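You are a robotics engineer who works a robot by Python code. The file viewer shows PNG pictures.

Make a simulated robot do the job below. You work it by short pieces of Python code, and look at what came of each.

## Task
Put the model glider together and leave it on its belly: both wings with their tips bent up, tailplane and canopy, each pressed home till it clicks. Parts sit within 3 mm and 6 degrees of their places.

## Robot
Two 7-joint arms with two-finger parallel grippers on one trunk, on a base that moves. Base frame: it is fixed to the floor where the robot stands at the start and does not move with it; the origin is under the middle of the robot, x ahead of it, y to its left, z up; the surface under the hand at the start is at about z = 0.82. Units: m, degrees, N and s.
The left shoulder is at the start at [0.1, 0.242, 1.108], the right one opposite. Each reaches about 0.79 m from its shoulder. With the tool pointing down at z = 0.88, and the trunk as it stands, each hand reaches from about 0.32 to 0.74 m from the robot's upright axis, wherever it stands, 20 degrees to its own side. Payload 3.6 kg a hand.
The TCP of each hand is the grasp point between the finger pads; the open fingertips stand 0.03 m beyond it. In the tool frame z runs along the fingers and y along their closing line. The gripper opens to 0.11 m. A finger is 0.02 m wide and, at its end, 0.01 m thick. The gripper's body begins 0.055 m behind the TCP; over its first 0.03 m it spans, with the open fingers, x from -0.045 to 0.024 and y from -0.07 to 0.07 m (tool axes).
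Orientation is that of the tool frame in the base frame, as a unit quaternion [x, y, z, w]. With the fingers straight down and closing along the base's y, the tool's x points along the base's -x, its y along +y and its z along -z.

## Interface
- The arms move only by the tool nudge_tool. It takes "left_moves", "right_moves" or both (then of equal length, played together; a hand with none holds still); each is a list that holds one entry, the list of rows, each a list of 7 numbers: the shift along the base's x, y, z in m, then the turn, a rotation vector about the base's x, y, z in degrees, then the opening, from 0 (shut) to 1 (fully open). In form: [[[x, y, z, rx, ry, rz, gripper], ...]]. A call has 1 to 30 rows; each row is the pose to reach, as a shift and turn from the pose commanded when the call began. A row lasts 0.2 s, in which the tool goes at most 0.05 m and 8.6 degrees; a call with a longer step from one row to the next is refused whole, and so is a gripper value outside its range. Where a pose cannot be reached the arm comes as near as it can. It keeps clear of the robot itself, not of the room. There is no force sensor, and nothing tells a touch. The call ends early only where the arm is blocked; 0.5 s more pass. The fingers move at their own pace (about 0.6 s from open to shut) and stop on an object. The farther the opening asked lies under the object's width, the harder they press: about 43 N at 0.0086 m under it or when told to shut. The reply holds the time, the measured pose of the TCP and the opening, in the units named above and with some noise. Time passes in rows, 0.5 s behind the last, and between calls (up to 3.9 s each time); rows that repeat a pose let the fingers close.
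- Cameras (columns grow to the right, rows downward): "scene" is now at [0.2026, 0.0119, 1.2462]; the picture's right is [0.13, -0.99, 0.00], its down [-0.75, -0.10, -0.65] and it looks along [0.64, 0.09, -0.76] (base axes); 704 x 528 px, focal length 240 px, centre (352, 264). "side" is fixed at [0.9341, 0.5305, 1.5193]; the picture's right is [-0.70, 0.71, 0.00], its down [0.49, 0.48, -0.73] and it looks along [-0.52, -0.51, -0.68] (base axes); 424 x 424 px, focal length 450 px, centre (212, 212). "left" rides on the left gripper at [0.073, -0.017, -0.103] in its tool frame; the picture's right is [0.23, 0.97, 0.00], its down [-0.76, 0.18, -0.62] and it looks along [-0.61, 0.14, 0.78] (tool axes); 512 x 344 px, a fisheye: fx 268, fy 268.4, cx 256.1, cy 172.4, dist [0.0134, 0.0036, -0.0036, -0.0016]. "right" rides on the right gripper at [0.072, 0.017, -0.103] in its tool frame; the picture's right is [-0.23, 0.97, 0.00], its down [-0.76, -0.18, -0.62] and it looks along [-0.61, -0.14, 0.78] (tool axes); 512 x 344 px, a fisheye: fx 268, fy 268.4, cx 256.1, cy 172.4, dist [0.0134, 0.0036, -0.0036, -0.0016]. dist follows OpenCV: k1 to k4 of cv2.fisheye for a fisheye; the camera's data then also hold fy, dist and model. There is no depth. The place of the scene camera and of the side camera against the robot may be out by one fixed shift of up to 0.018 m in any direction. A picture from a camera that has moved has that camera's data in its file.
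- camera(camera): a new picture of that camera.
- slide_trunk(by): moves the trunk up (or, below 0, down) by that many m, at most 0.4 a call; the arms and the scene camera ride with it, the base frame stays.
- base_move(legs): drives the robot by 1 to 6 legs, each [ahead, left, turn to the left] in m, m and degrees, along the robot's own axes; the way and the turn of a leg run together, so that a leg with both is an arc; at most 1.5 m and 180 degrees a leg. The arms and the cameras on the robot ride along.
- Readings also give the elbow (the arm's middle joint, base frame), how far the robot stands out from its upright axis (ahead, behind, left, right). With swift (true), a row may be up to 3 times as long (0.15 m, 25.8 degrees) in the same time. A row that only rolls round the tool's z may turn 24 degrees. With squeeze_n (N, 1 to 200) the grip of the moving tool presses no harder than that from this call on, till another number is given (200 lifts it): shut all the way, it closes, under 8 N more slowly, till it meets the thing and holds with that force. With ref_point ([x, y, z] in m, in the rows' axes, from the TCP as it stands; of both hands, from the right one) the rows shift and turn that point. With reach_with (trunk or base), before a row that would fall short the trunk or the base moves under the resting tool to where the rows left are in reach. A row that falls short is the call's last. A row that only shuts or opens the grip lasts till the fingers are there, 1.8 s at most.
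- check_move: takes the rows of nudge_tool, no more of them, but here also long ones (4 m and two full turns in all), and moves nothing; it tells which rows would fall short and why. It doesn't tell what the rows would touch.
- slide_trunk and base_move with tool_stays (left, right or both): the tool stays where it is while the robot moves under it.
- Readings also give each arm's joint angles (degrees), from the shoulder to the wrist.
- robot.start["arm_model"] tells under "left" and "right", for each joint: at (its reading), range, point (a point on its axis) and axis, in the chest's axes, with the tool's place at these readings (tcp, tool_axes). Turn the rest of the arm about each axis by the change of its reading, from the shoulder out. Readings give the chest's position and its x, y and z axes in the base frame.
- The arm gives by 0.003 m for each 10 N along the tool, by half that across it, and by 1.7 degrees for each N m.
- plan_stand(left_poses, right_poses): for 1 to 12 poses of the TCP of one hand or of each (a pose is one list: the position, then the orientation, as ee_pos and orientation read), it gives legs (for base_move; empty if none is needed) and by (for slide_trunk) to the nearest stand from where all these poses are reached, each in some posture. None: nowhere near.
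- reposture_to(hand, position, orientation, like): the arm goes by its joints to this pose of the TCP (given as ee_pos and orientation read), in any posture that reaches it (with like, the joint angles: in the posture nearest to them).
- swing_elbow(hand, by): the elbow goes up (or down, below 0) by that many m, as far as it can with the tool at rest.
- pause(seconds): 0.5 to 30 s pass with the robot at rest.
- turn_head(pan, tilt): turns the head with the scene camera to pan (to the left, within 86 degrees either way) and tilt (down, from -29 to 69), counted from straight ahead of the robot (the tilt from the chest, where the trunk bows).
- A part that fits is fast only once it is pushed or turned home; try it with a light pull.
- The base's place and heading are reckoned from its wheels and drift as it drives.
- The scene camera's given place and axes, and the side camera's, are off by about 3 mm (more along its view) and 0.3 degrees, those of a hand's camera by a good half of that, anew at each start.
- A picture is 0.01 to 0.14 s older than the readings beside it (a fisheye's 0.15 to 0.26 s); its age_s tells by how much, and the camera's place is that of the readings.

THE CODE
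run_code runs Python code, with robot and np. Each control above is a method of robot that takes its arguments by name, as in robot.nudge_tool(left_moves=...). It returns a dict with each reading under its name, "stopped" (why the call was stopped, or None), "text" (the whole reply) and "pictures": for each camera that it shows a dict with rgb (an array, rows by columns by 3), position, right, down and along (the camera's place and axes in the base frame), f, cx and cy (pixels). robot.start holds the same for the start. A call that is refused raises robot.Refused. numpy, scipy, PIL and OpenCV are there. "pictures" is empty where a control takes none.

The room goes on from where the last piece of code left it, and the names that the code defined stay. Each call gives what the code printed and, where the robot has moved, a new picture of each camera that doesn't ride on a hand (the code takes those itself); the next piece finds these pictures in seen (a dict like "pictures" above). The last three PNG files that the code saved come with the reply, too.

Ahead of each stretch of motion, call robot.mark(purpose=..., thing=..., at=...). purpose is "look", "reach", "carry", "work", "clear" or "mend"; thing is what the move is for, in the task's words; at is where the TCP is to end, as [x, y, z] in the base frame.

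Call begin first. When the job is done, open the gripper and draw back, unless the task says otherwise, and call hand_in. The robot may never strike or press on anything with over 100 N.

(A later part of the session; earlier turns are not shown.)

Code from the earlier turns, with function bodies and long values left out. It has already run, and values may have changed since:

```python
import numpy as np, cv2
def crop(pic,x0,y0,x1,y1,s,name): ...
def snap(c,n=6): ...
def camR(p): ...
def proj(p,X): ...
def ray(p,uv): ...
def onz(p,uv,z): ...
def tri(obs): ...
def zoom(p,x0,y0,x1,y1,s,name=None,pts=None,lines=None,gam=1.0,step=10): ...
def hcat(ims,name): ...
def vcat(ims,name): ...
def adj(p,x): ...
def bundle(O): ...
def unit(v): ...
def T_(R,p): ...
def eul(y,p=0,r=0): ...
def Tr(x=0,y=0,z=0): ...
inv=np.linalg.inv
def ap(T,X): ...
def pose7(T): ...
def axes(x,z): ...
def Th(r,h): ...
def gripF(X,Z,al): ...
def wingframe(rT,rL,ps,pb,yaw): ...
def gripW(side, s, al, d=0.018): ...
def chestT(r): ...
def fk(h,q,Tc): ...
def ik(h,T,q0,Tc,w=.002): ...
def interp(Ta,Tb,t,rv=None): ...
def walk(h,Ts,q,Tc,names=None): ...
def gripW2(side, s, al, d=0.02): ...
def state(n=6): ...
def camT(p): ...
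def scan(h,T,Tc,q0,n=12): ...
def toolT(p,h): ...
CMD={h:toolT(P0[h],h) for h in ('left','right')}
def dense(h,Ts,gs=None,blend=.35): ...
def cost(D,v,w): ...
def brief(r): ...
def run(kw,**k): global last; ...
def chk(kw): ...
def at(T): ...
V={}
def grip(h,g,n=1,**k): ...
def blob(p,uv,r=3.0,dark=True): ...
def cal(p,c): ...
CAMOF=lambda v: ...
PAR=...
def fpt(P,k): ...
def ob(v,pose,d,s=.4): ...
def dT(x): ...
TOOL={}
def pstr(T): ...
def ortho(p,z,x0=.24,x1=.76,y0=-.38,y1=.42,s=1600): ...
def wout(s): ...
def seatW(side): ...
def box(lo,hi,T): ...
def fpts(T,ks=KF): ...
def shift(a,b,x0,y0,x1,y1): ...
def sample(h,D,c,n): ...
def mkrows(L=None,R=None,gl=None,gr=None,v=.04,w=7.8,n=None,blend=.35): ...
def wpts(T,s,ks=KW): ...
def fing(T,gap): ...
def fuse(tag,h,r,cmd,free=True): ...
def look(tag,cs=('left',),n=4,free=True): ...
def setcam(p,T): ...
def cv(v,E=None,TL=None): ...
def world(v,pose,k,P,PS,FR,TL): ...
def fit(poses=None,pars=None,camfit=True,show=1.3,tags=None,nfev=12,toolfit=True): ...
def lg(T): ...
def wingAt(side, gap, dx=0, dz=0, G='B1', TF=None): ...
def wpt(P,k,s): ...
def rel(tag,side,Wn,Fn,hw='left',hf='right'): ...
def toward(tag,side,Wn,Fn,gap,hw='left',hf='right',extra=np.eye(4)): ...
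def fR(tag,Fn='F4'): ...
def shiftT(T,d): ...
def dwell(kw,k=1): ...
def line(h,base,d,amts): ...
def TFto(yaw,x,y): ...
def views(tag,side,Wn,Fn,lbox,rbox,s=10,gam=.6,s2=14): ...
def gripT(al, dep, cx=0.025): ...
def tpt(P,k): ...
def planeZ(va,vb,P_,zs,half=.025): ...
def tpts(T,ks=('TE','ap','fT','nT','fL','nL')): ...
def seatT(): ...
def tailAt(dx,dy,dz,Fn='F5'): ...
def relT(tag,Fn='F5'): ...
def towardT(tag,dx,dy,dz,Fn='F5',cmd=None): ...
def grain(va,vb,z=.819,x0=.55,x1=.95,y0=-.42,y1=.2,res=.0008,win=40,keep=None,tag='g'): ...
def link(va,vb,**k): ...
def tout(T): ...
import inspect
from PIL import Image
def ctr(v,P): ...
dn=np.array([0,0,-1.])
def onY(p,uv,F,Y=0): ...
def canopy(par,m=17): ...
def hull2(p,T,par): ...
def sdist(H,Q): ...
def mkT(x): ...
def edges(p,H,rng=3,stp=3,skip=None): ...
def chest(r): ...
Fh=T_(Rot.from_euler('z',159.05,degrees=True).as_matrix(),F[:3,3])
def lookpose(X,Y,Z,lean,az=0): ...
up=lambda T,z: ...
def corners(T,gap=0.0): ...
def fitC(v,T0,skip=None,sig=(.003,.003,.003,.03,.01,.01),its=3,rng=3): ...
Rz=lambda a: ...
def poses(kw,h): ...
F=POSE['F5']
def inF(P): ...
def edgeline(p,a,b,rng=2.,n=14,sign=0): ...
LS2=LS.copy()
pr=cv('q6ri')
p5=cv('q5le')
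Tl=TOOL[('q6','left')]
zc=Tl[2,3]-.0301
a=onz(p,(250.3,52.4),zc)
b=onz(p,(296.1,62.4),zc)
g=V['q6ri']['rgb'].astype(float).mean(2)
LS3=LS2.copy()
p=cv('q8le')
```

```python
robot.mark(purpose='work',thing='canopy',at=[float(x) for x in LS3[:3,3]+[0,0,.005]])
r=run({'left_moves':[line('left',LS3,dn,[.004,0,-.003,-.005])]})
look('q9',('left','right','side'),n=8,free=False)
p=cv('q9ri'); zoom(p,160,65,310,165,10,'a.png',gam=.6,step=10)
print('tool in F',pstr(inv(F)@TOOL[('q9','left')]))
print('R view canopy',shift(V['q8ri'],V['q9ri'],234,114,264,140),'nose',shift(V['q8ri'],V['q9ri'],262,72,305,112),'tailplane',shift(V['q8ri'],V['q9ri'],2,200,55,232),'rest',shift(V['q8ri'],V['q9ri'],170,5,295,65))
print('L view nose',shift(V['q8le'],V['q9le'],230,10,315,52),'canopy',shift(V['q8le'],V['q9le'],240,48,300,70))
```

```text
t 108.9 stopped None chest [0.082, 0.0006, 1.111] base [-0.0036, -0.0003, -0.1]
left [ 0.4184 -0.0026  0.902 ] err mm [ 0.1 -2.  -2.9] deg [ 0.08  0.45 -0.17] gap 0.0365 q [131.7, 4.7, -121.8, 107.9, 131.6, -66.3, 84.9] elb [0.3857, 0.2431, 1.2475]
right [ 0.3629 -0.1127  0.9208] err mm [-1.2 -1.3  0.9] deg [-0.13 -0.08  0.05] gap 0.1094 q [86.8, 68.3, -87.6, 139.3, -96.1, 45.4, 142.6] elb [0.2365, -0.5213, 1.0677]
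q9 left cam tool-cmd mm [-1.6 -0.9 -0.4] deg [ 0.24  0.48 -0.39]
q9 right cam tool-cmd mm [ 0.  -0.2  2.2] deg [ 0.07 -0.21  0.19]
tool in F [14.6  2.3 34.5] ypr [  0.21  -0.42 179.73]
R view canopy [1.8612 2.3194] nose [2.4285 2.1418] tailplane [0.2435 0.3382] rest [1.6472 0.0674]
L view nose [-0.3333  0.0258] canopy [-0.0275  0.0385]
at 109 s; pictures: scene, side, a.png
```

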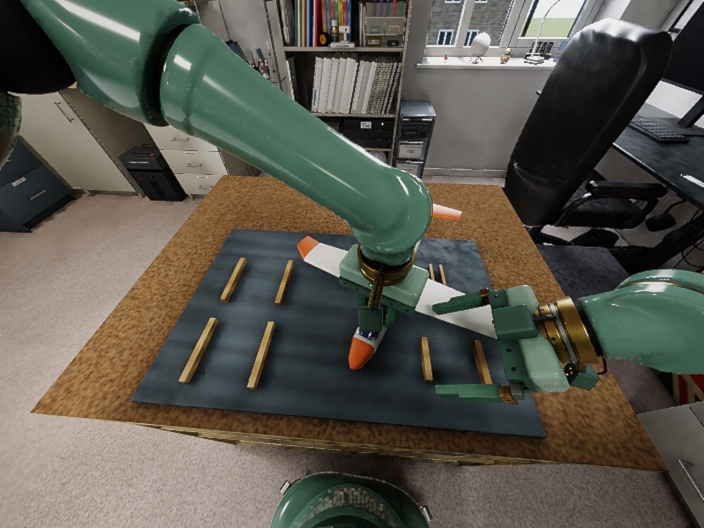

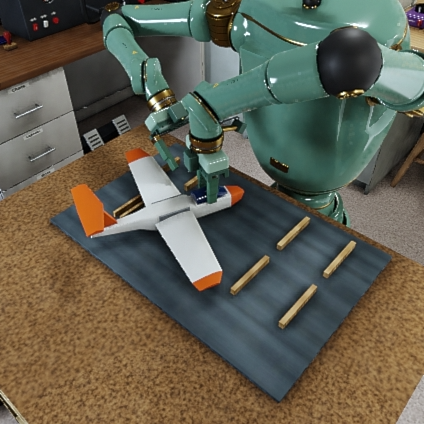

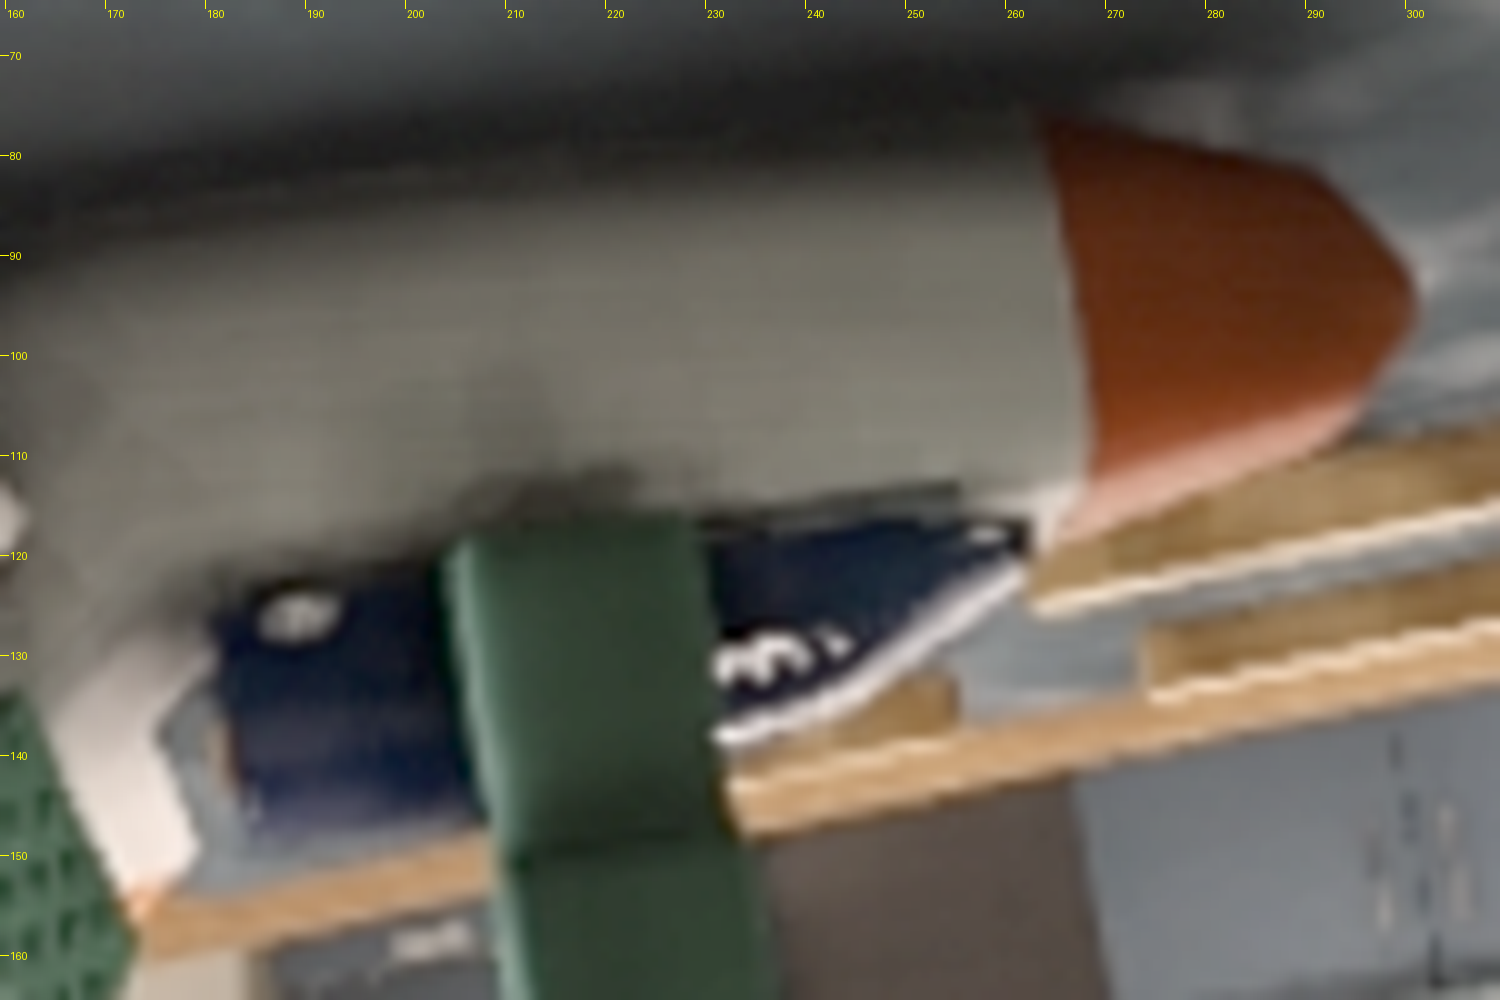

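```python
robot.mark(purpose='clear',thing='canopy',at=[float(x) for x in LS3[:3,3]])
ll=line('left',LS3,dn,[-.002,.0005,.0005,.0005]); ll[2][6]=.56; ll[3][6]=.56
r=run({'left_moves':[ll]})
look('r1',('left','right','side','scene'),n=10,free=True)
p=cv('r1ri')
F7=F@Tr(.001,.0008,0)
blk=ap(F7,np.array([[-.2102,.0071,.0614],[-.2539,.0071,.0614]]))
zoom(p,0,150,90,250,12,'a.png',gam=.7,step=10,pts=np.vstack([blk,tpts(F7@seatT(),['fL','fT','nL','nT','ap','TE'])]))
zoom(p,160,65,310,165,10,'b.png',gam=.6,step=10)
```

```text
t 109.9 stopped None chest [0.0818, 0.0005, 1.1111] base [-0.0036, -0.0003, -0.1]
left [ 0.4168 -0.0018  0.8969] err mm [-1.5 -1.2 -2.5] deg [ 0.36  0.05 -0.06] gap 0.0615 q [131.4, 4.3, -122.3, 108.2, 130.2, -65.4, 85.7] elb [0.3811, 0.2426, 1.24]
right [ 0.3628 -0.1127  0.9206] err mm [-1.3 -1.3  0.7] deg [-0.13 -0.08  0.05] gap 0.1094 q [86.7, 68.3, -87.6, 139.2, -96.1, 45.4, 142.6] elb [0.2365, -0.5213, 1.0677]
r1 left cam tool-cmd mm [-2.2 -2.5 -1.5] deg [ 0.2  -0.08 -0.32]
r1 right cam tool-cmd mm [-0.1 -0.2  2. ] deg [ 0.07 -0.19  0.2 ]
at 110 s; pictures: scene, side, a.png, b.png
```

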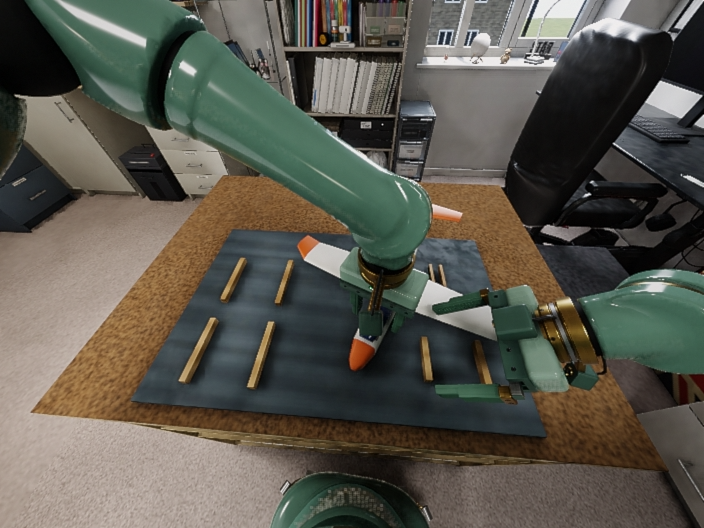

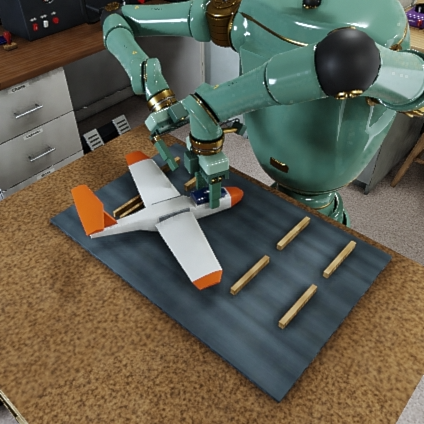

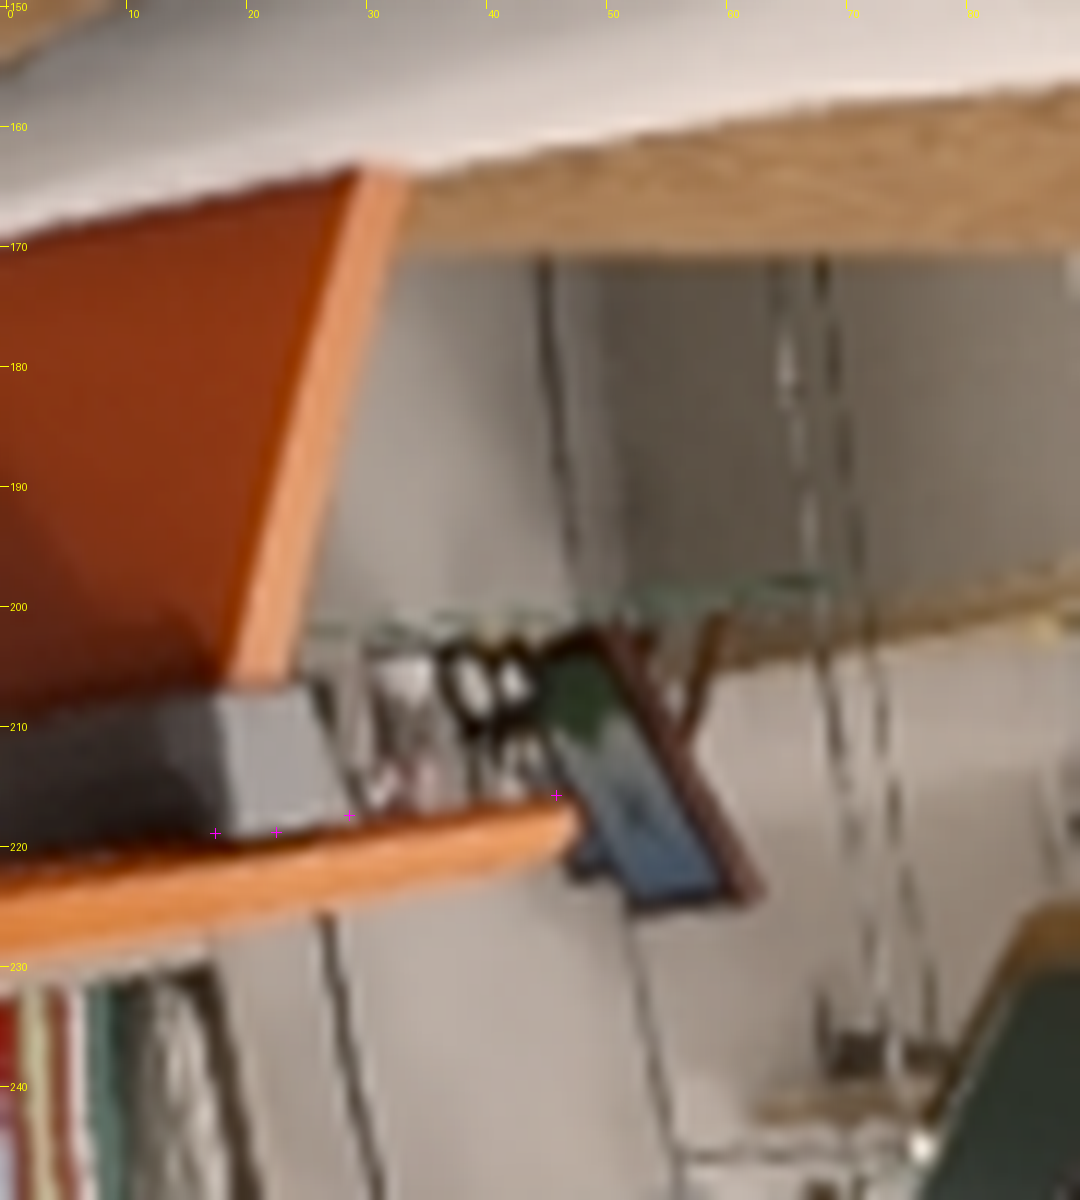

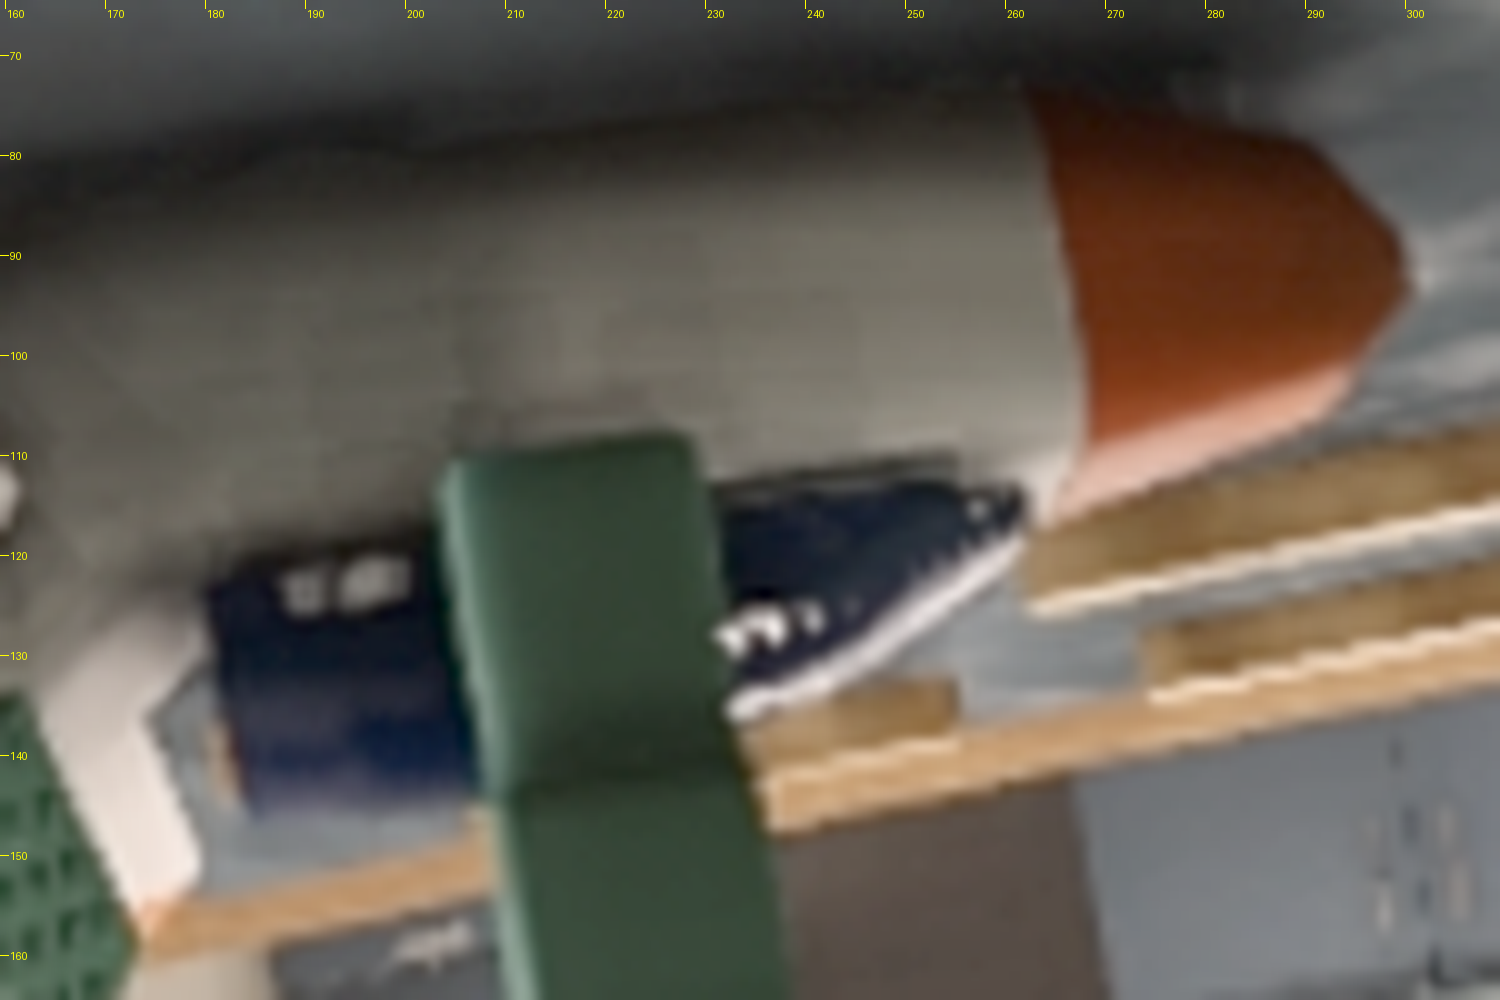

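```python
Lc=CMD['left'].copy(); Rc=CMD['right'].copy()
Le=T_(Lc[:3,:3],Lc[:3,3]+[0,.13,.11]); Re=T_(Rc[:3,:3],Rc[:3,3]+[.015,-.06,.115])
kw=mkrows(L=[up(Lc,.07),Le],R=[up(Rc,.07),Re],gl=[.62,1.],v=.04,blend=.4)
c=chk(kw)
if 'every row is in reach' in c['text']:
    robot.mark(purpose='clear',thing='canopy',at=[float(x) for x in Le[:3,3]])
    r=run(kw)
    look('r2',('left','right','side','scene'),n=8)
    Image.fromarray(V['r2ri']['rgb']).resize((1280,860),Image.LANCZOS).save('a.png')
    Image.fromarray(V['r2le']['rgb']).resize((1280,860),Image.LANCZOS).save('b.png')
    hcat([zoom(cv('r2sc'),285,185,535,385,4,None,step=50),zoom(cv('r2si'),60,135,260,305,5,None,step=50)],'c.png') if 'name' in inspect.signature(hcat).parameters else hcat([zoom(cv('r2sc'),285,185,535,385,4,None,step=50),zoom(cv('r2si'),60,135,260,305,5,None,step=50)]).save('c.png')
```

```text
rows 8 | every row is in reach
t 112.0 stopped None chest [0.0796, -0.0009, 1.1165] base [-0.0036, -0.0003, -0.1]
left [0.4173 0.1296 1.0087] err mm [-1.   0.2 -0.7] deg [0.25 0.07 0.17] gap 0.1087 q [145.5, 31.3, -121.7, 120.4, 142.8, -81.2, 75.9] elb [0.3112, 0.3836, 1.2902]
right [ 0.3809 -0.1715  1.0355] err mm [ 1.8 -0.1  0.6] deg [-0.13 -0.08  0.05] gap 0.1094 q [97.5, 77.4, -73.9, 134.2, -73.6, 65.7, 125.6] elb [0.1935, -0.5399, 1.113]
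r2 left cam tool-cmd mm [-0.8 -1.8 -0.7] deg [ 0.06 -0.01 -0.02]
r2 right cam tool-cmd mm [ 1.8 -0.5  1.5] deg [ 0.06 -0.25  0.09]
at 112 s; pictures: scene, side, a.png, b.png, c.png
```

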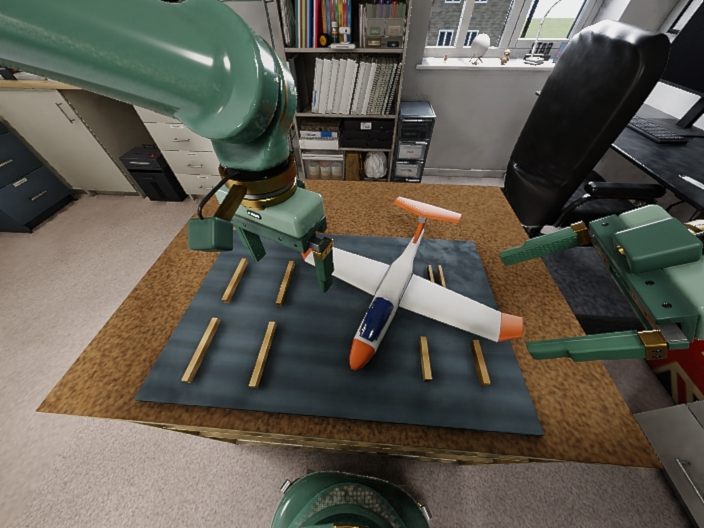

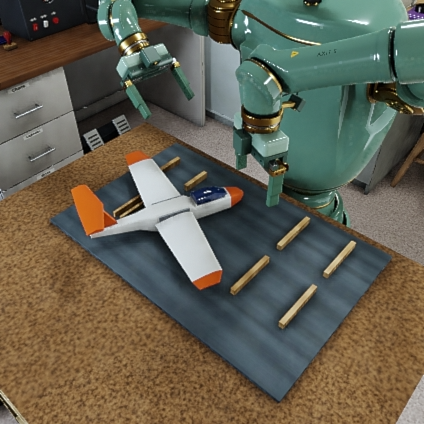

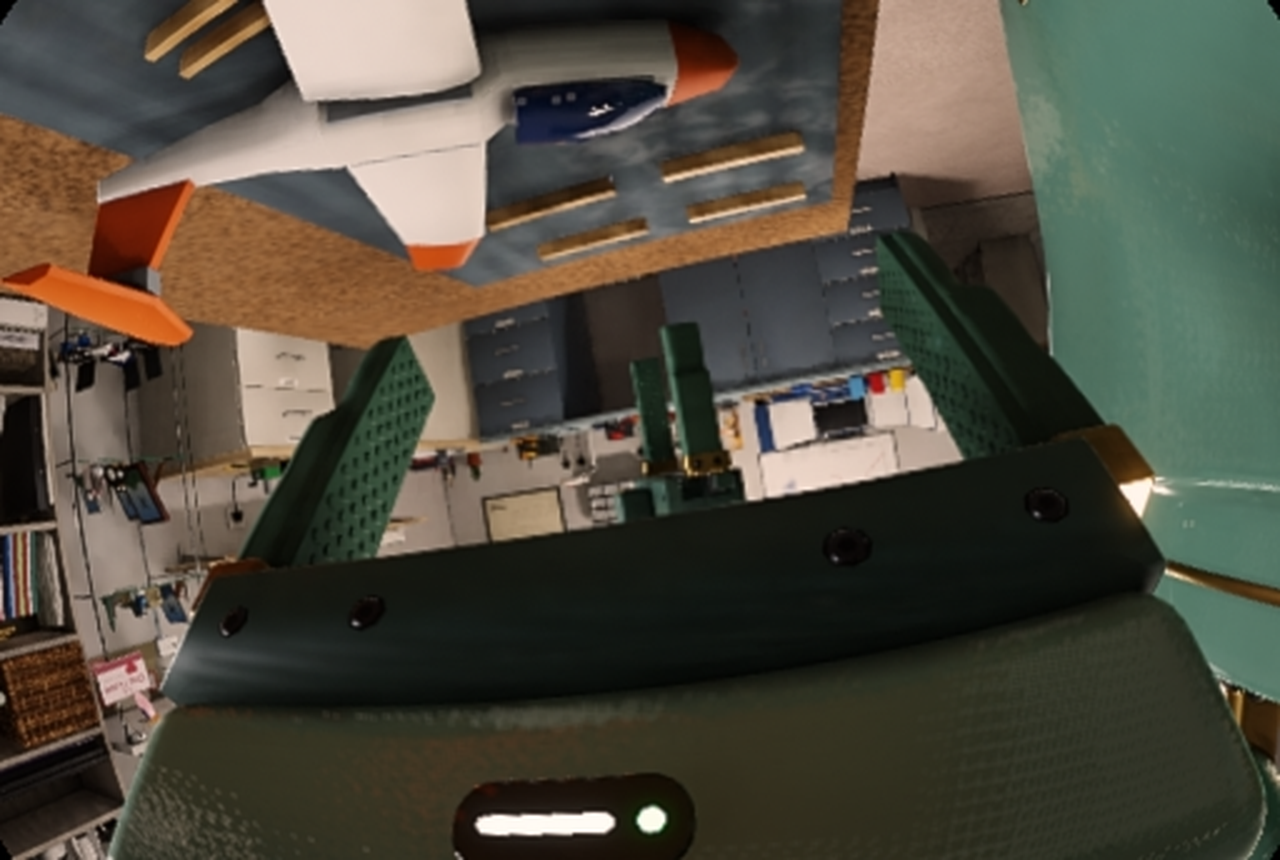

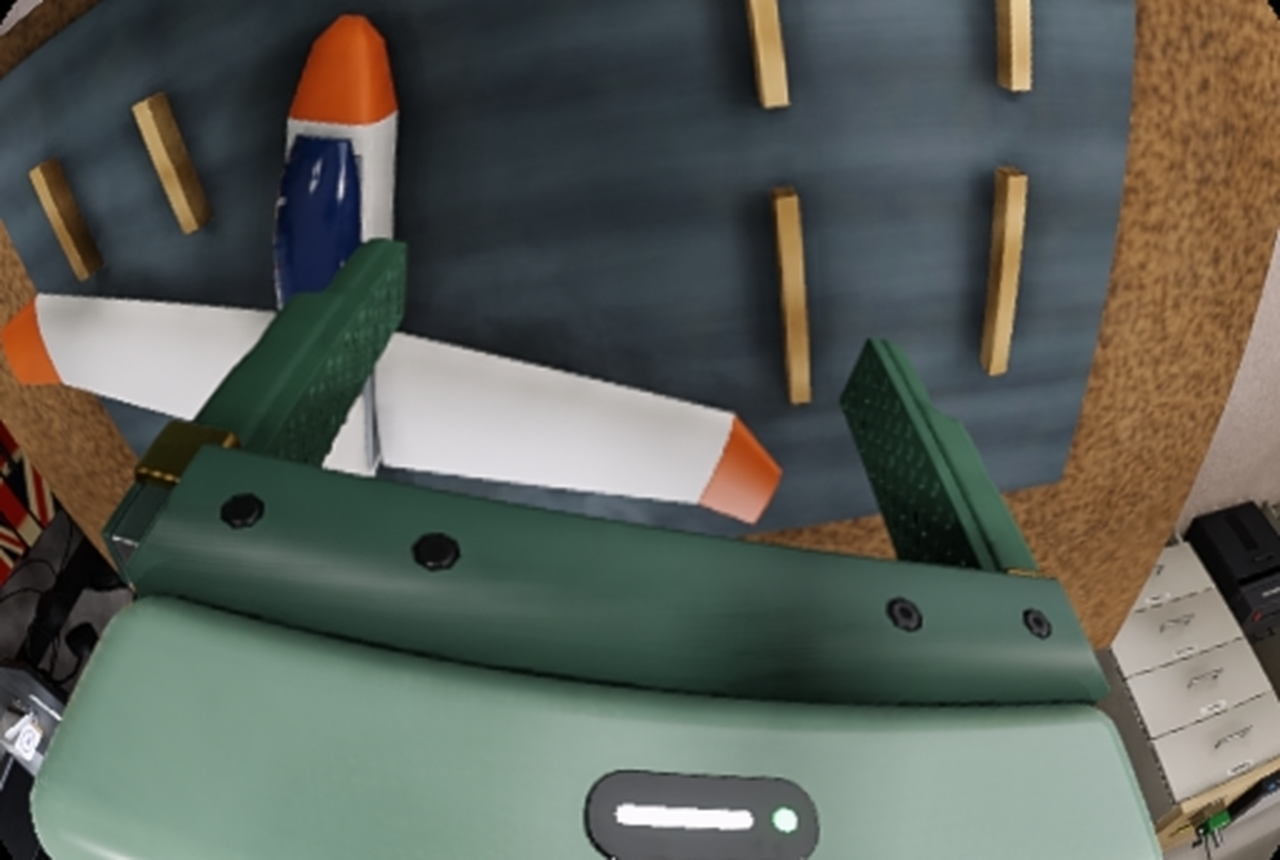

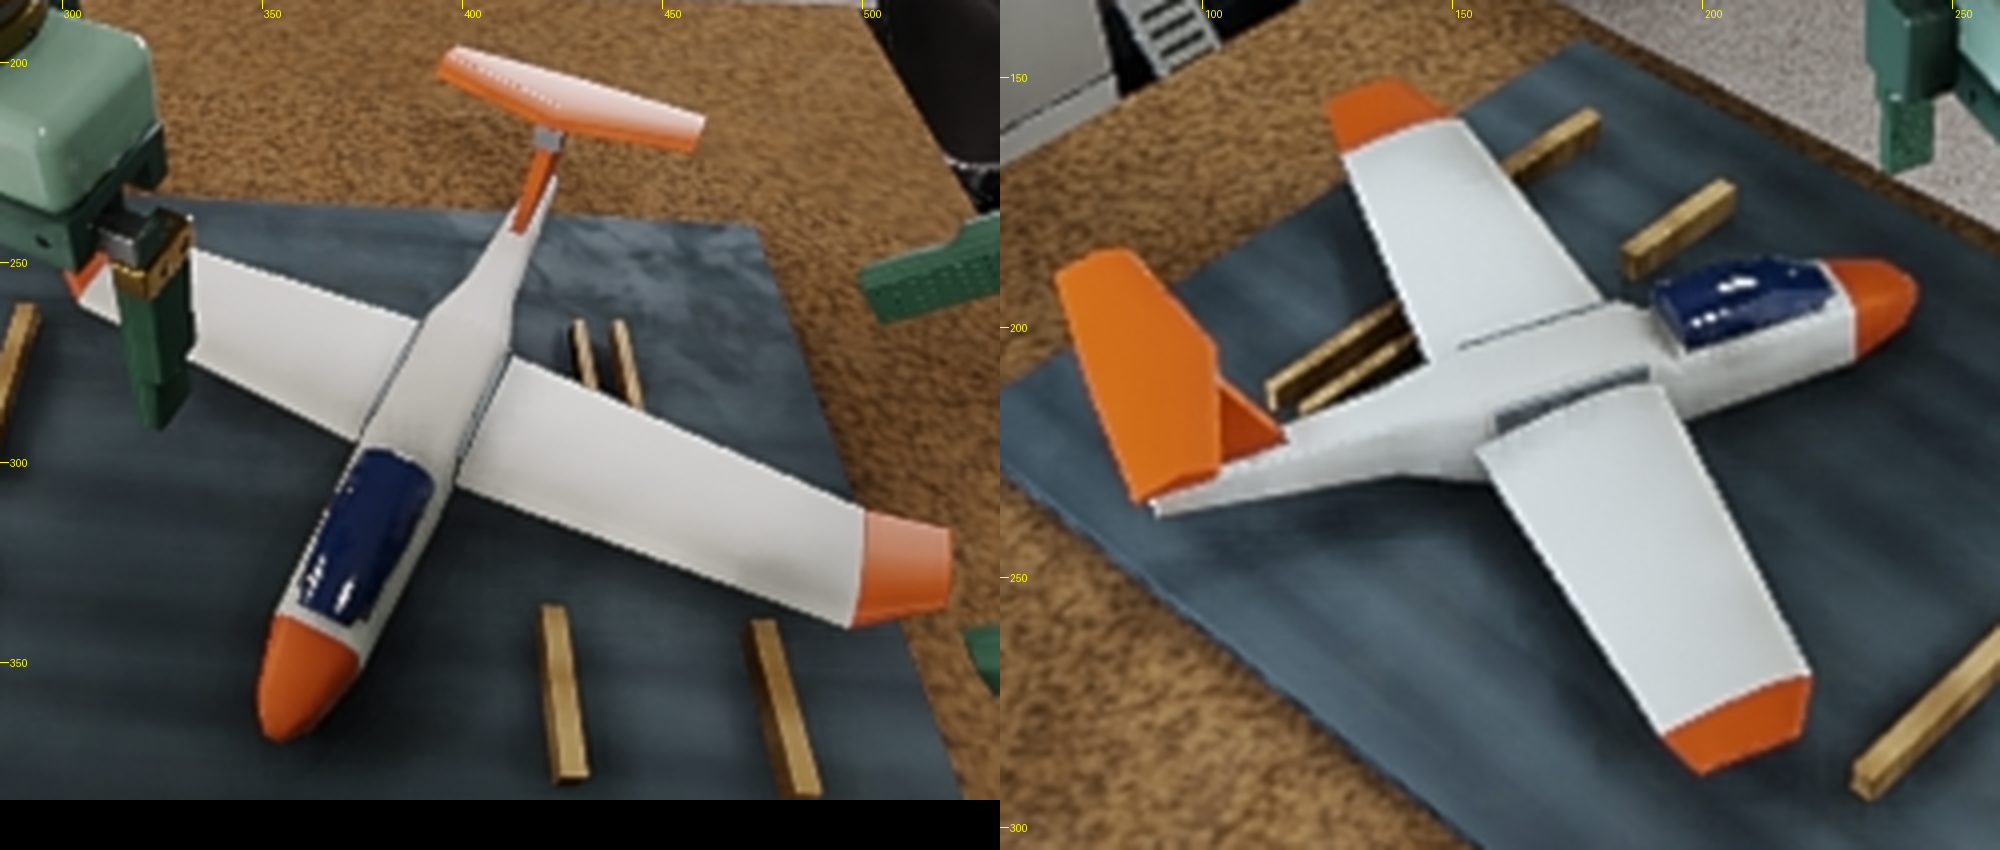

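```python
F7=F@Tr(.001,.0008,0)@T_(Rz(.4),np.zeros(3))
pts={'wing L bend LE':{'r2sc':(497.5,341.5),'r2si':(151.3,158.1)},'wing L bend TE':{'r2sc':(500.75,311.75),'r2si':(127.7,165.3)},'wing L tip LE':{'r2sc':(522,335.75),'r2si':(139.5,149.9)},'wing L tip TE':{'r2sc':(522,316.75),'r2si':(124.3,154.9)},
'wing R bend LE':{'r2le':(293.5,164.7),'r2si':(221.7,268.9)},'wing R bend TE':{'r2le':(279.1,200.3),'r2si':(191.9,281.5)},'wing R tip LE':{'r2le':(312.3,187.5),'r2si':(220.1,281.7)},'wing R tip TE':{'r2le':(301.1,209.1),'r2si':(199.9,289.3)},
'tail L LE':{'r2sc':(458.75,222.5),'r2si':(85.3,184.7)},'tail L TE':{'r2sc':(461,214),'r2si':(70.3,189.1)},'tail R LE':{'r2sc':(393.5,203.25),'r2si':(103.7,229.3)},'tail R TE':{'r2sc':(398.25,196),'r2si':(86.5,235.1)}}
for k,o in pts.items():
    X,e=tri([(cv(v),np.array(uv)) for v,uv in o.items()]); print(k,np.round(ap(inv(F7),X)*1000,1),e)
print('expected bend: |Y| %.1f Z %.1f'%((PAR['wW']+PAR['bS']*np.cos(PAR['dih']))*1000,(PAR['wZ']+PAR['bS']*np.sin(PAR['dih'])+PAR['bLz'])*1000))
print('expected tail',np.round(tpts(seatT(),['fL','fT','nL','nT'])*1000,1).tolist())
Tn,E=fitC('r2ri',F7@Tr(.058,0,0),sig=(.003,.001,.002,.02,.03,.02),rng=2); print('canopy in F',pstr(inv(F7)@Tn))
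hcat([Image.fromarray(V['0si']['rgb']).resize((800,800),Image.LANCZOS),Image.fromarray(V['r2si']['rgb']).resize((800,800),Image.LANCZOS)],'a.png') if 'name' in inspect.signature(hcat).parameters else hcat([Image.fromarray(V['0si']['rgb']).resize((800,800),Image.LANCZOS),Image.fromarray(V['r2si']['rgb']).resize((800,800),Image.LANCZOS)]).save('a.png')
```

```text
wing L bend LE [-45.4 197.5 -10.7] [[0.7, -0.3], [0.4, 0.3]]
wing L bend TE [-106.9  195.5  -11. ] [[0.2, -0.1], [0.1, 0.1]]
wing L tip LE [-65.3 226.7   1.6] [[0.2, -0.1], [0.1, 0.1]]
wing L tip TE [-104.9  225.5   -0.5] [[0.2, -0.1], [0.1, 0.1]]
wing R bend LE [ -42.5 -192.1   -8. ] [[-0.5, 0.3], [0.4, 0.2]]
wing R bend TE [-105.  -193.3  -10.5] [[-0.0, 0.0], [0.0, 0.0]]
wing R tip LE [ -62.8 -223.7    1.9] [[0.5, -0.3], [-0.4, -0.2]]
wing R tip TE [-102.7 -223.2    1.4] [[0.5, -0.4], [-0.4, -0.2]]
tail L LE [-225.2   72.7   62.8] [[0.1, -0.1], [0.1, 0.1]]
tail L TE [-255.8   71.2   62.8] [[0.3, -0.2], [0.2, 0.2]]
tail R LE [-225.1  -68.4   63.5] [[-0.0, 0.0], [-0.0, -0.0]]
tail R TE [-257.1  -69.3   63. ] [[0.0, -0.0], [0.0, 0.0]]
expected bend: |Y| 195.5 Z -6.7
expected tail [[-224.6, -70.2, 62.7], [-256.1, -70.2, 61.4], [-224.6, 70.2, 62.7], [-256.1, 70.2, 61.4]]
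canopy in F [59.1 -0.1 -2.3] ypr [ 1.49  0.25 -0.51]
at 112 s; pictures: a.png
```

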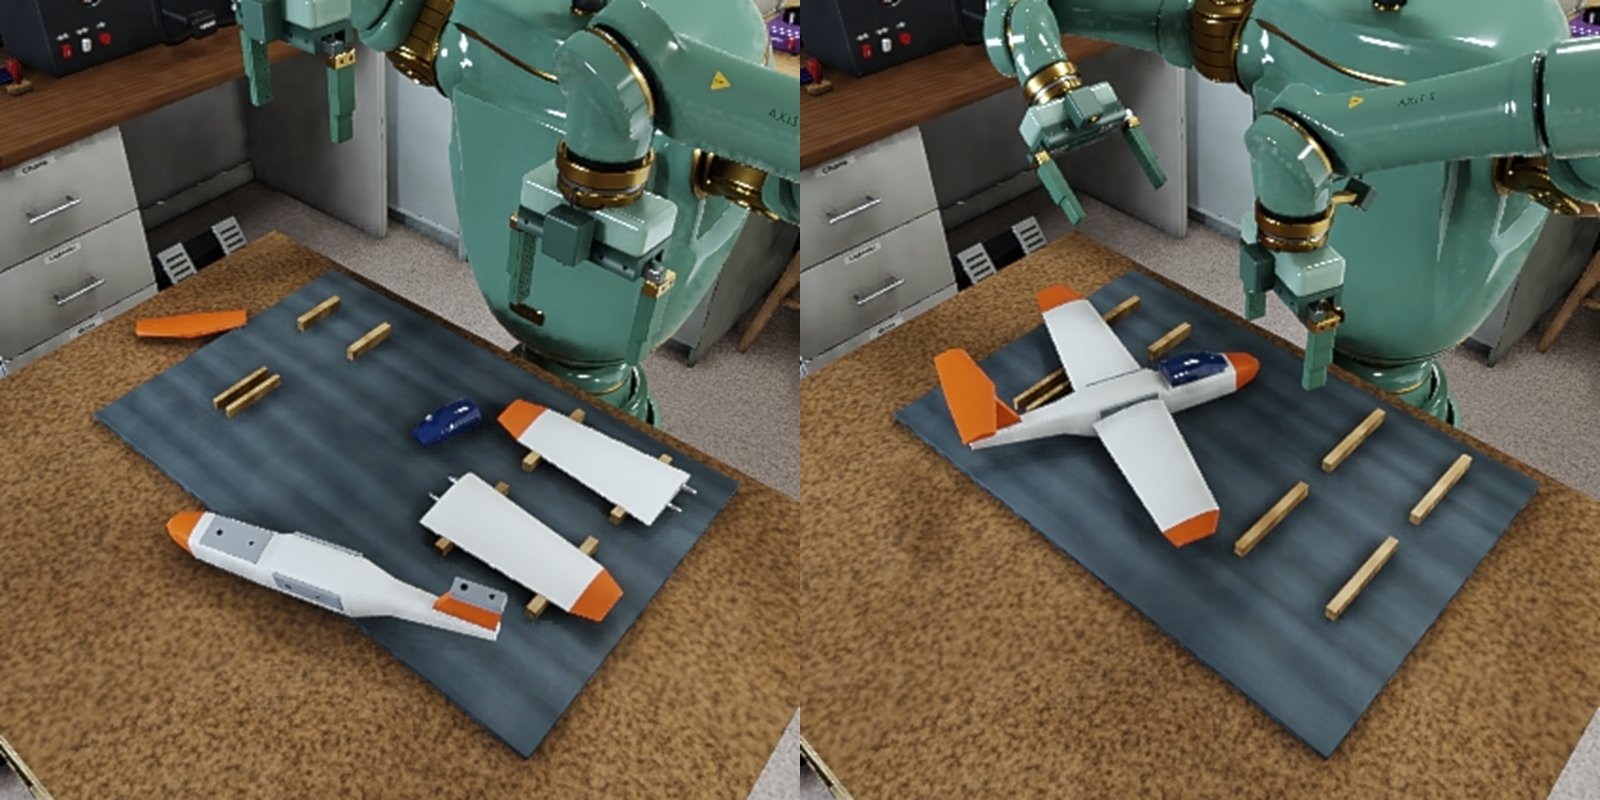

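Request:
hand_in()

```text
Handed in.
```

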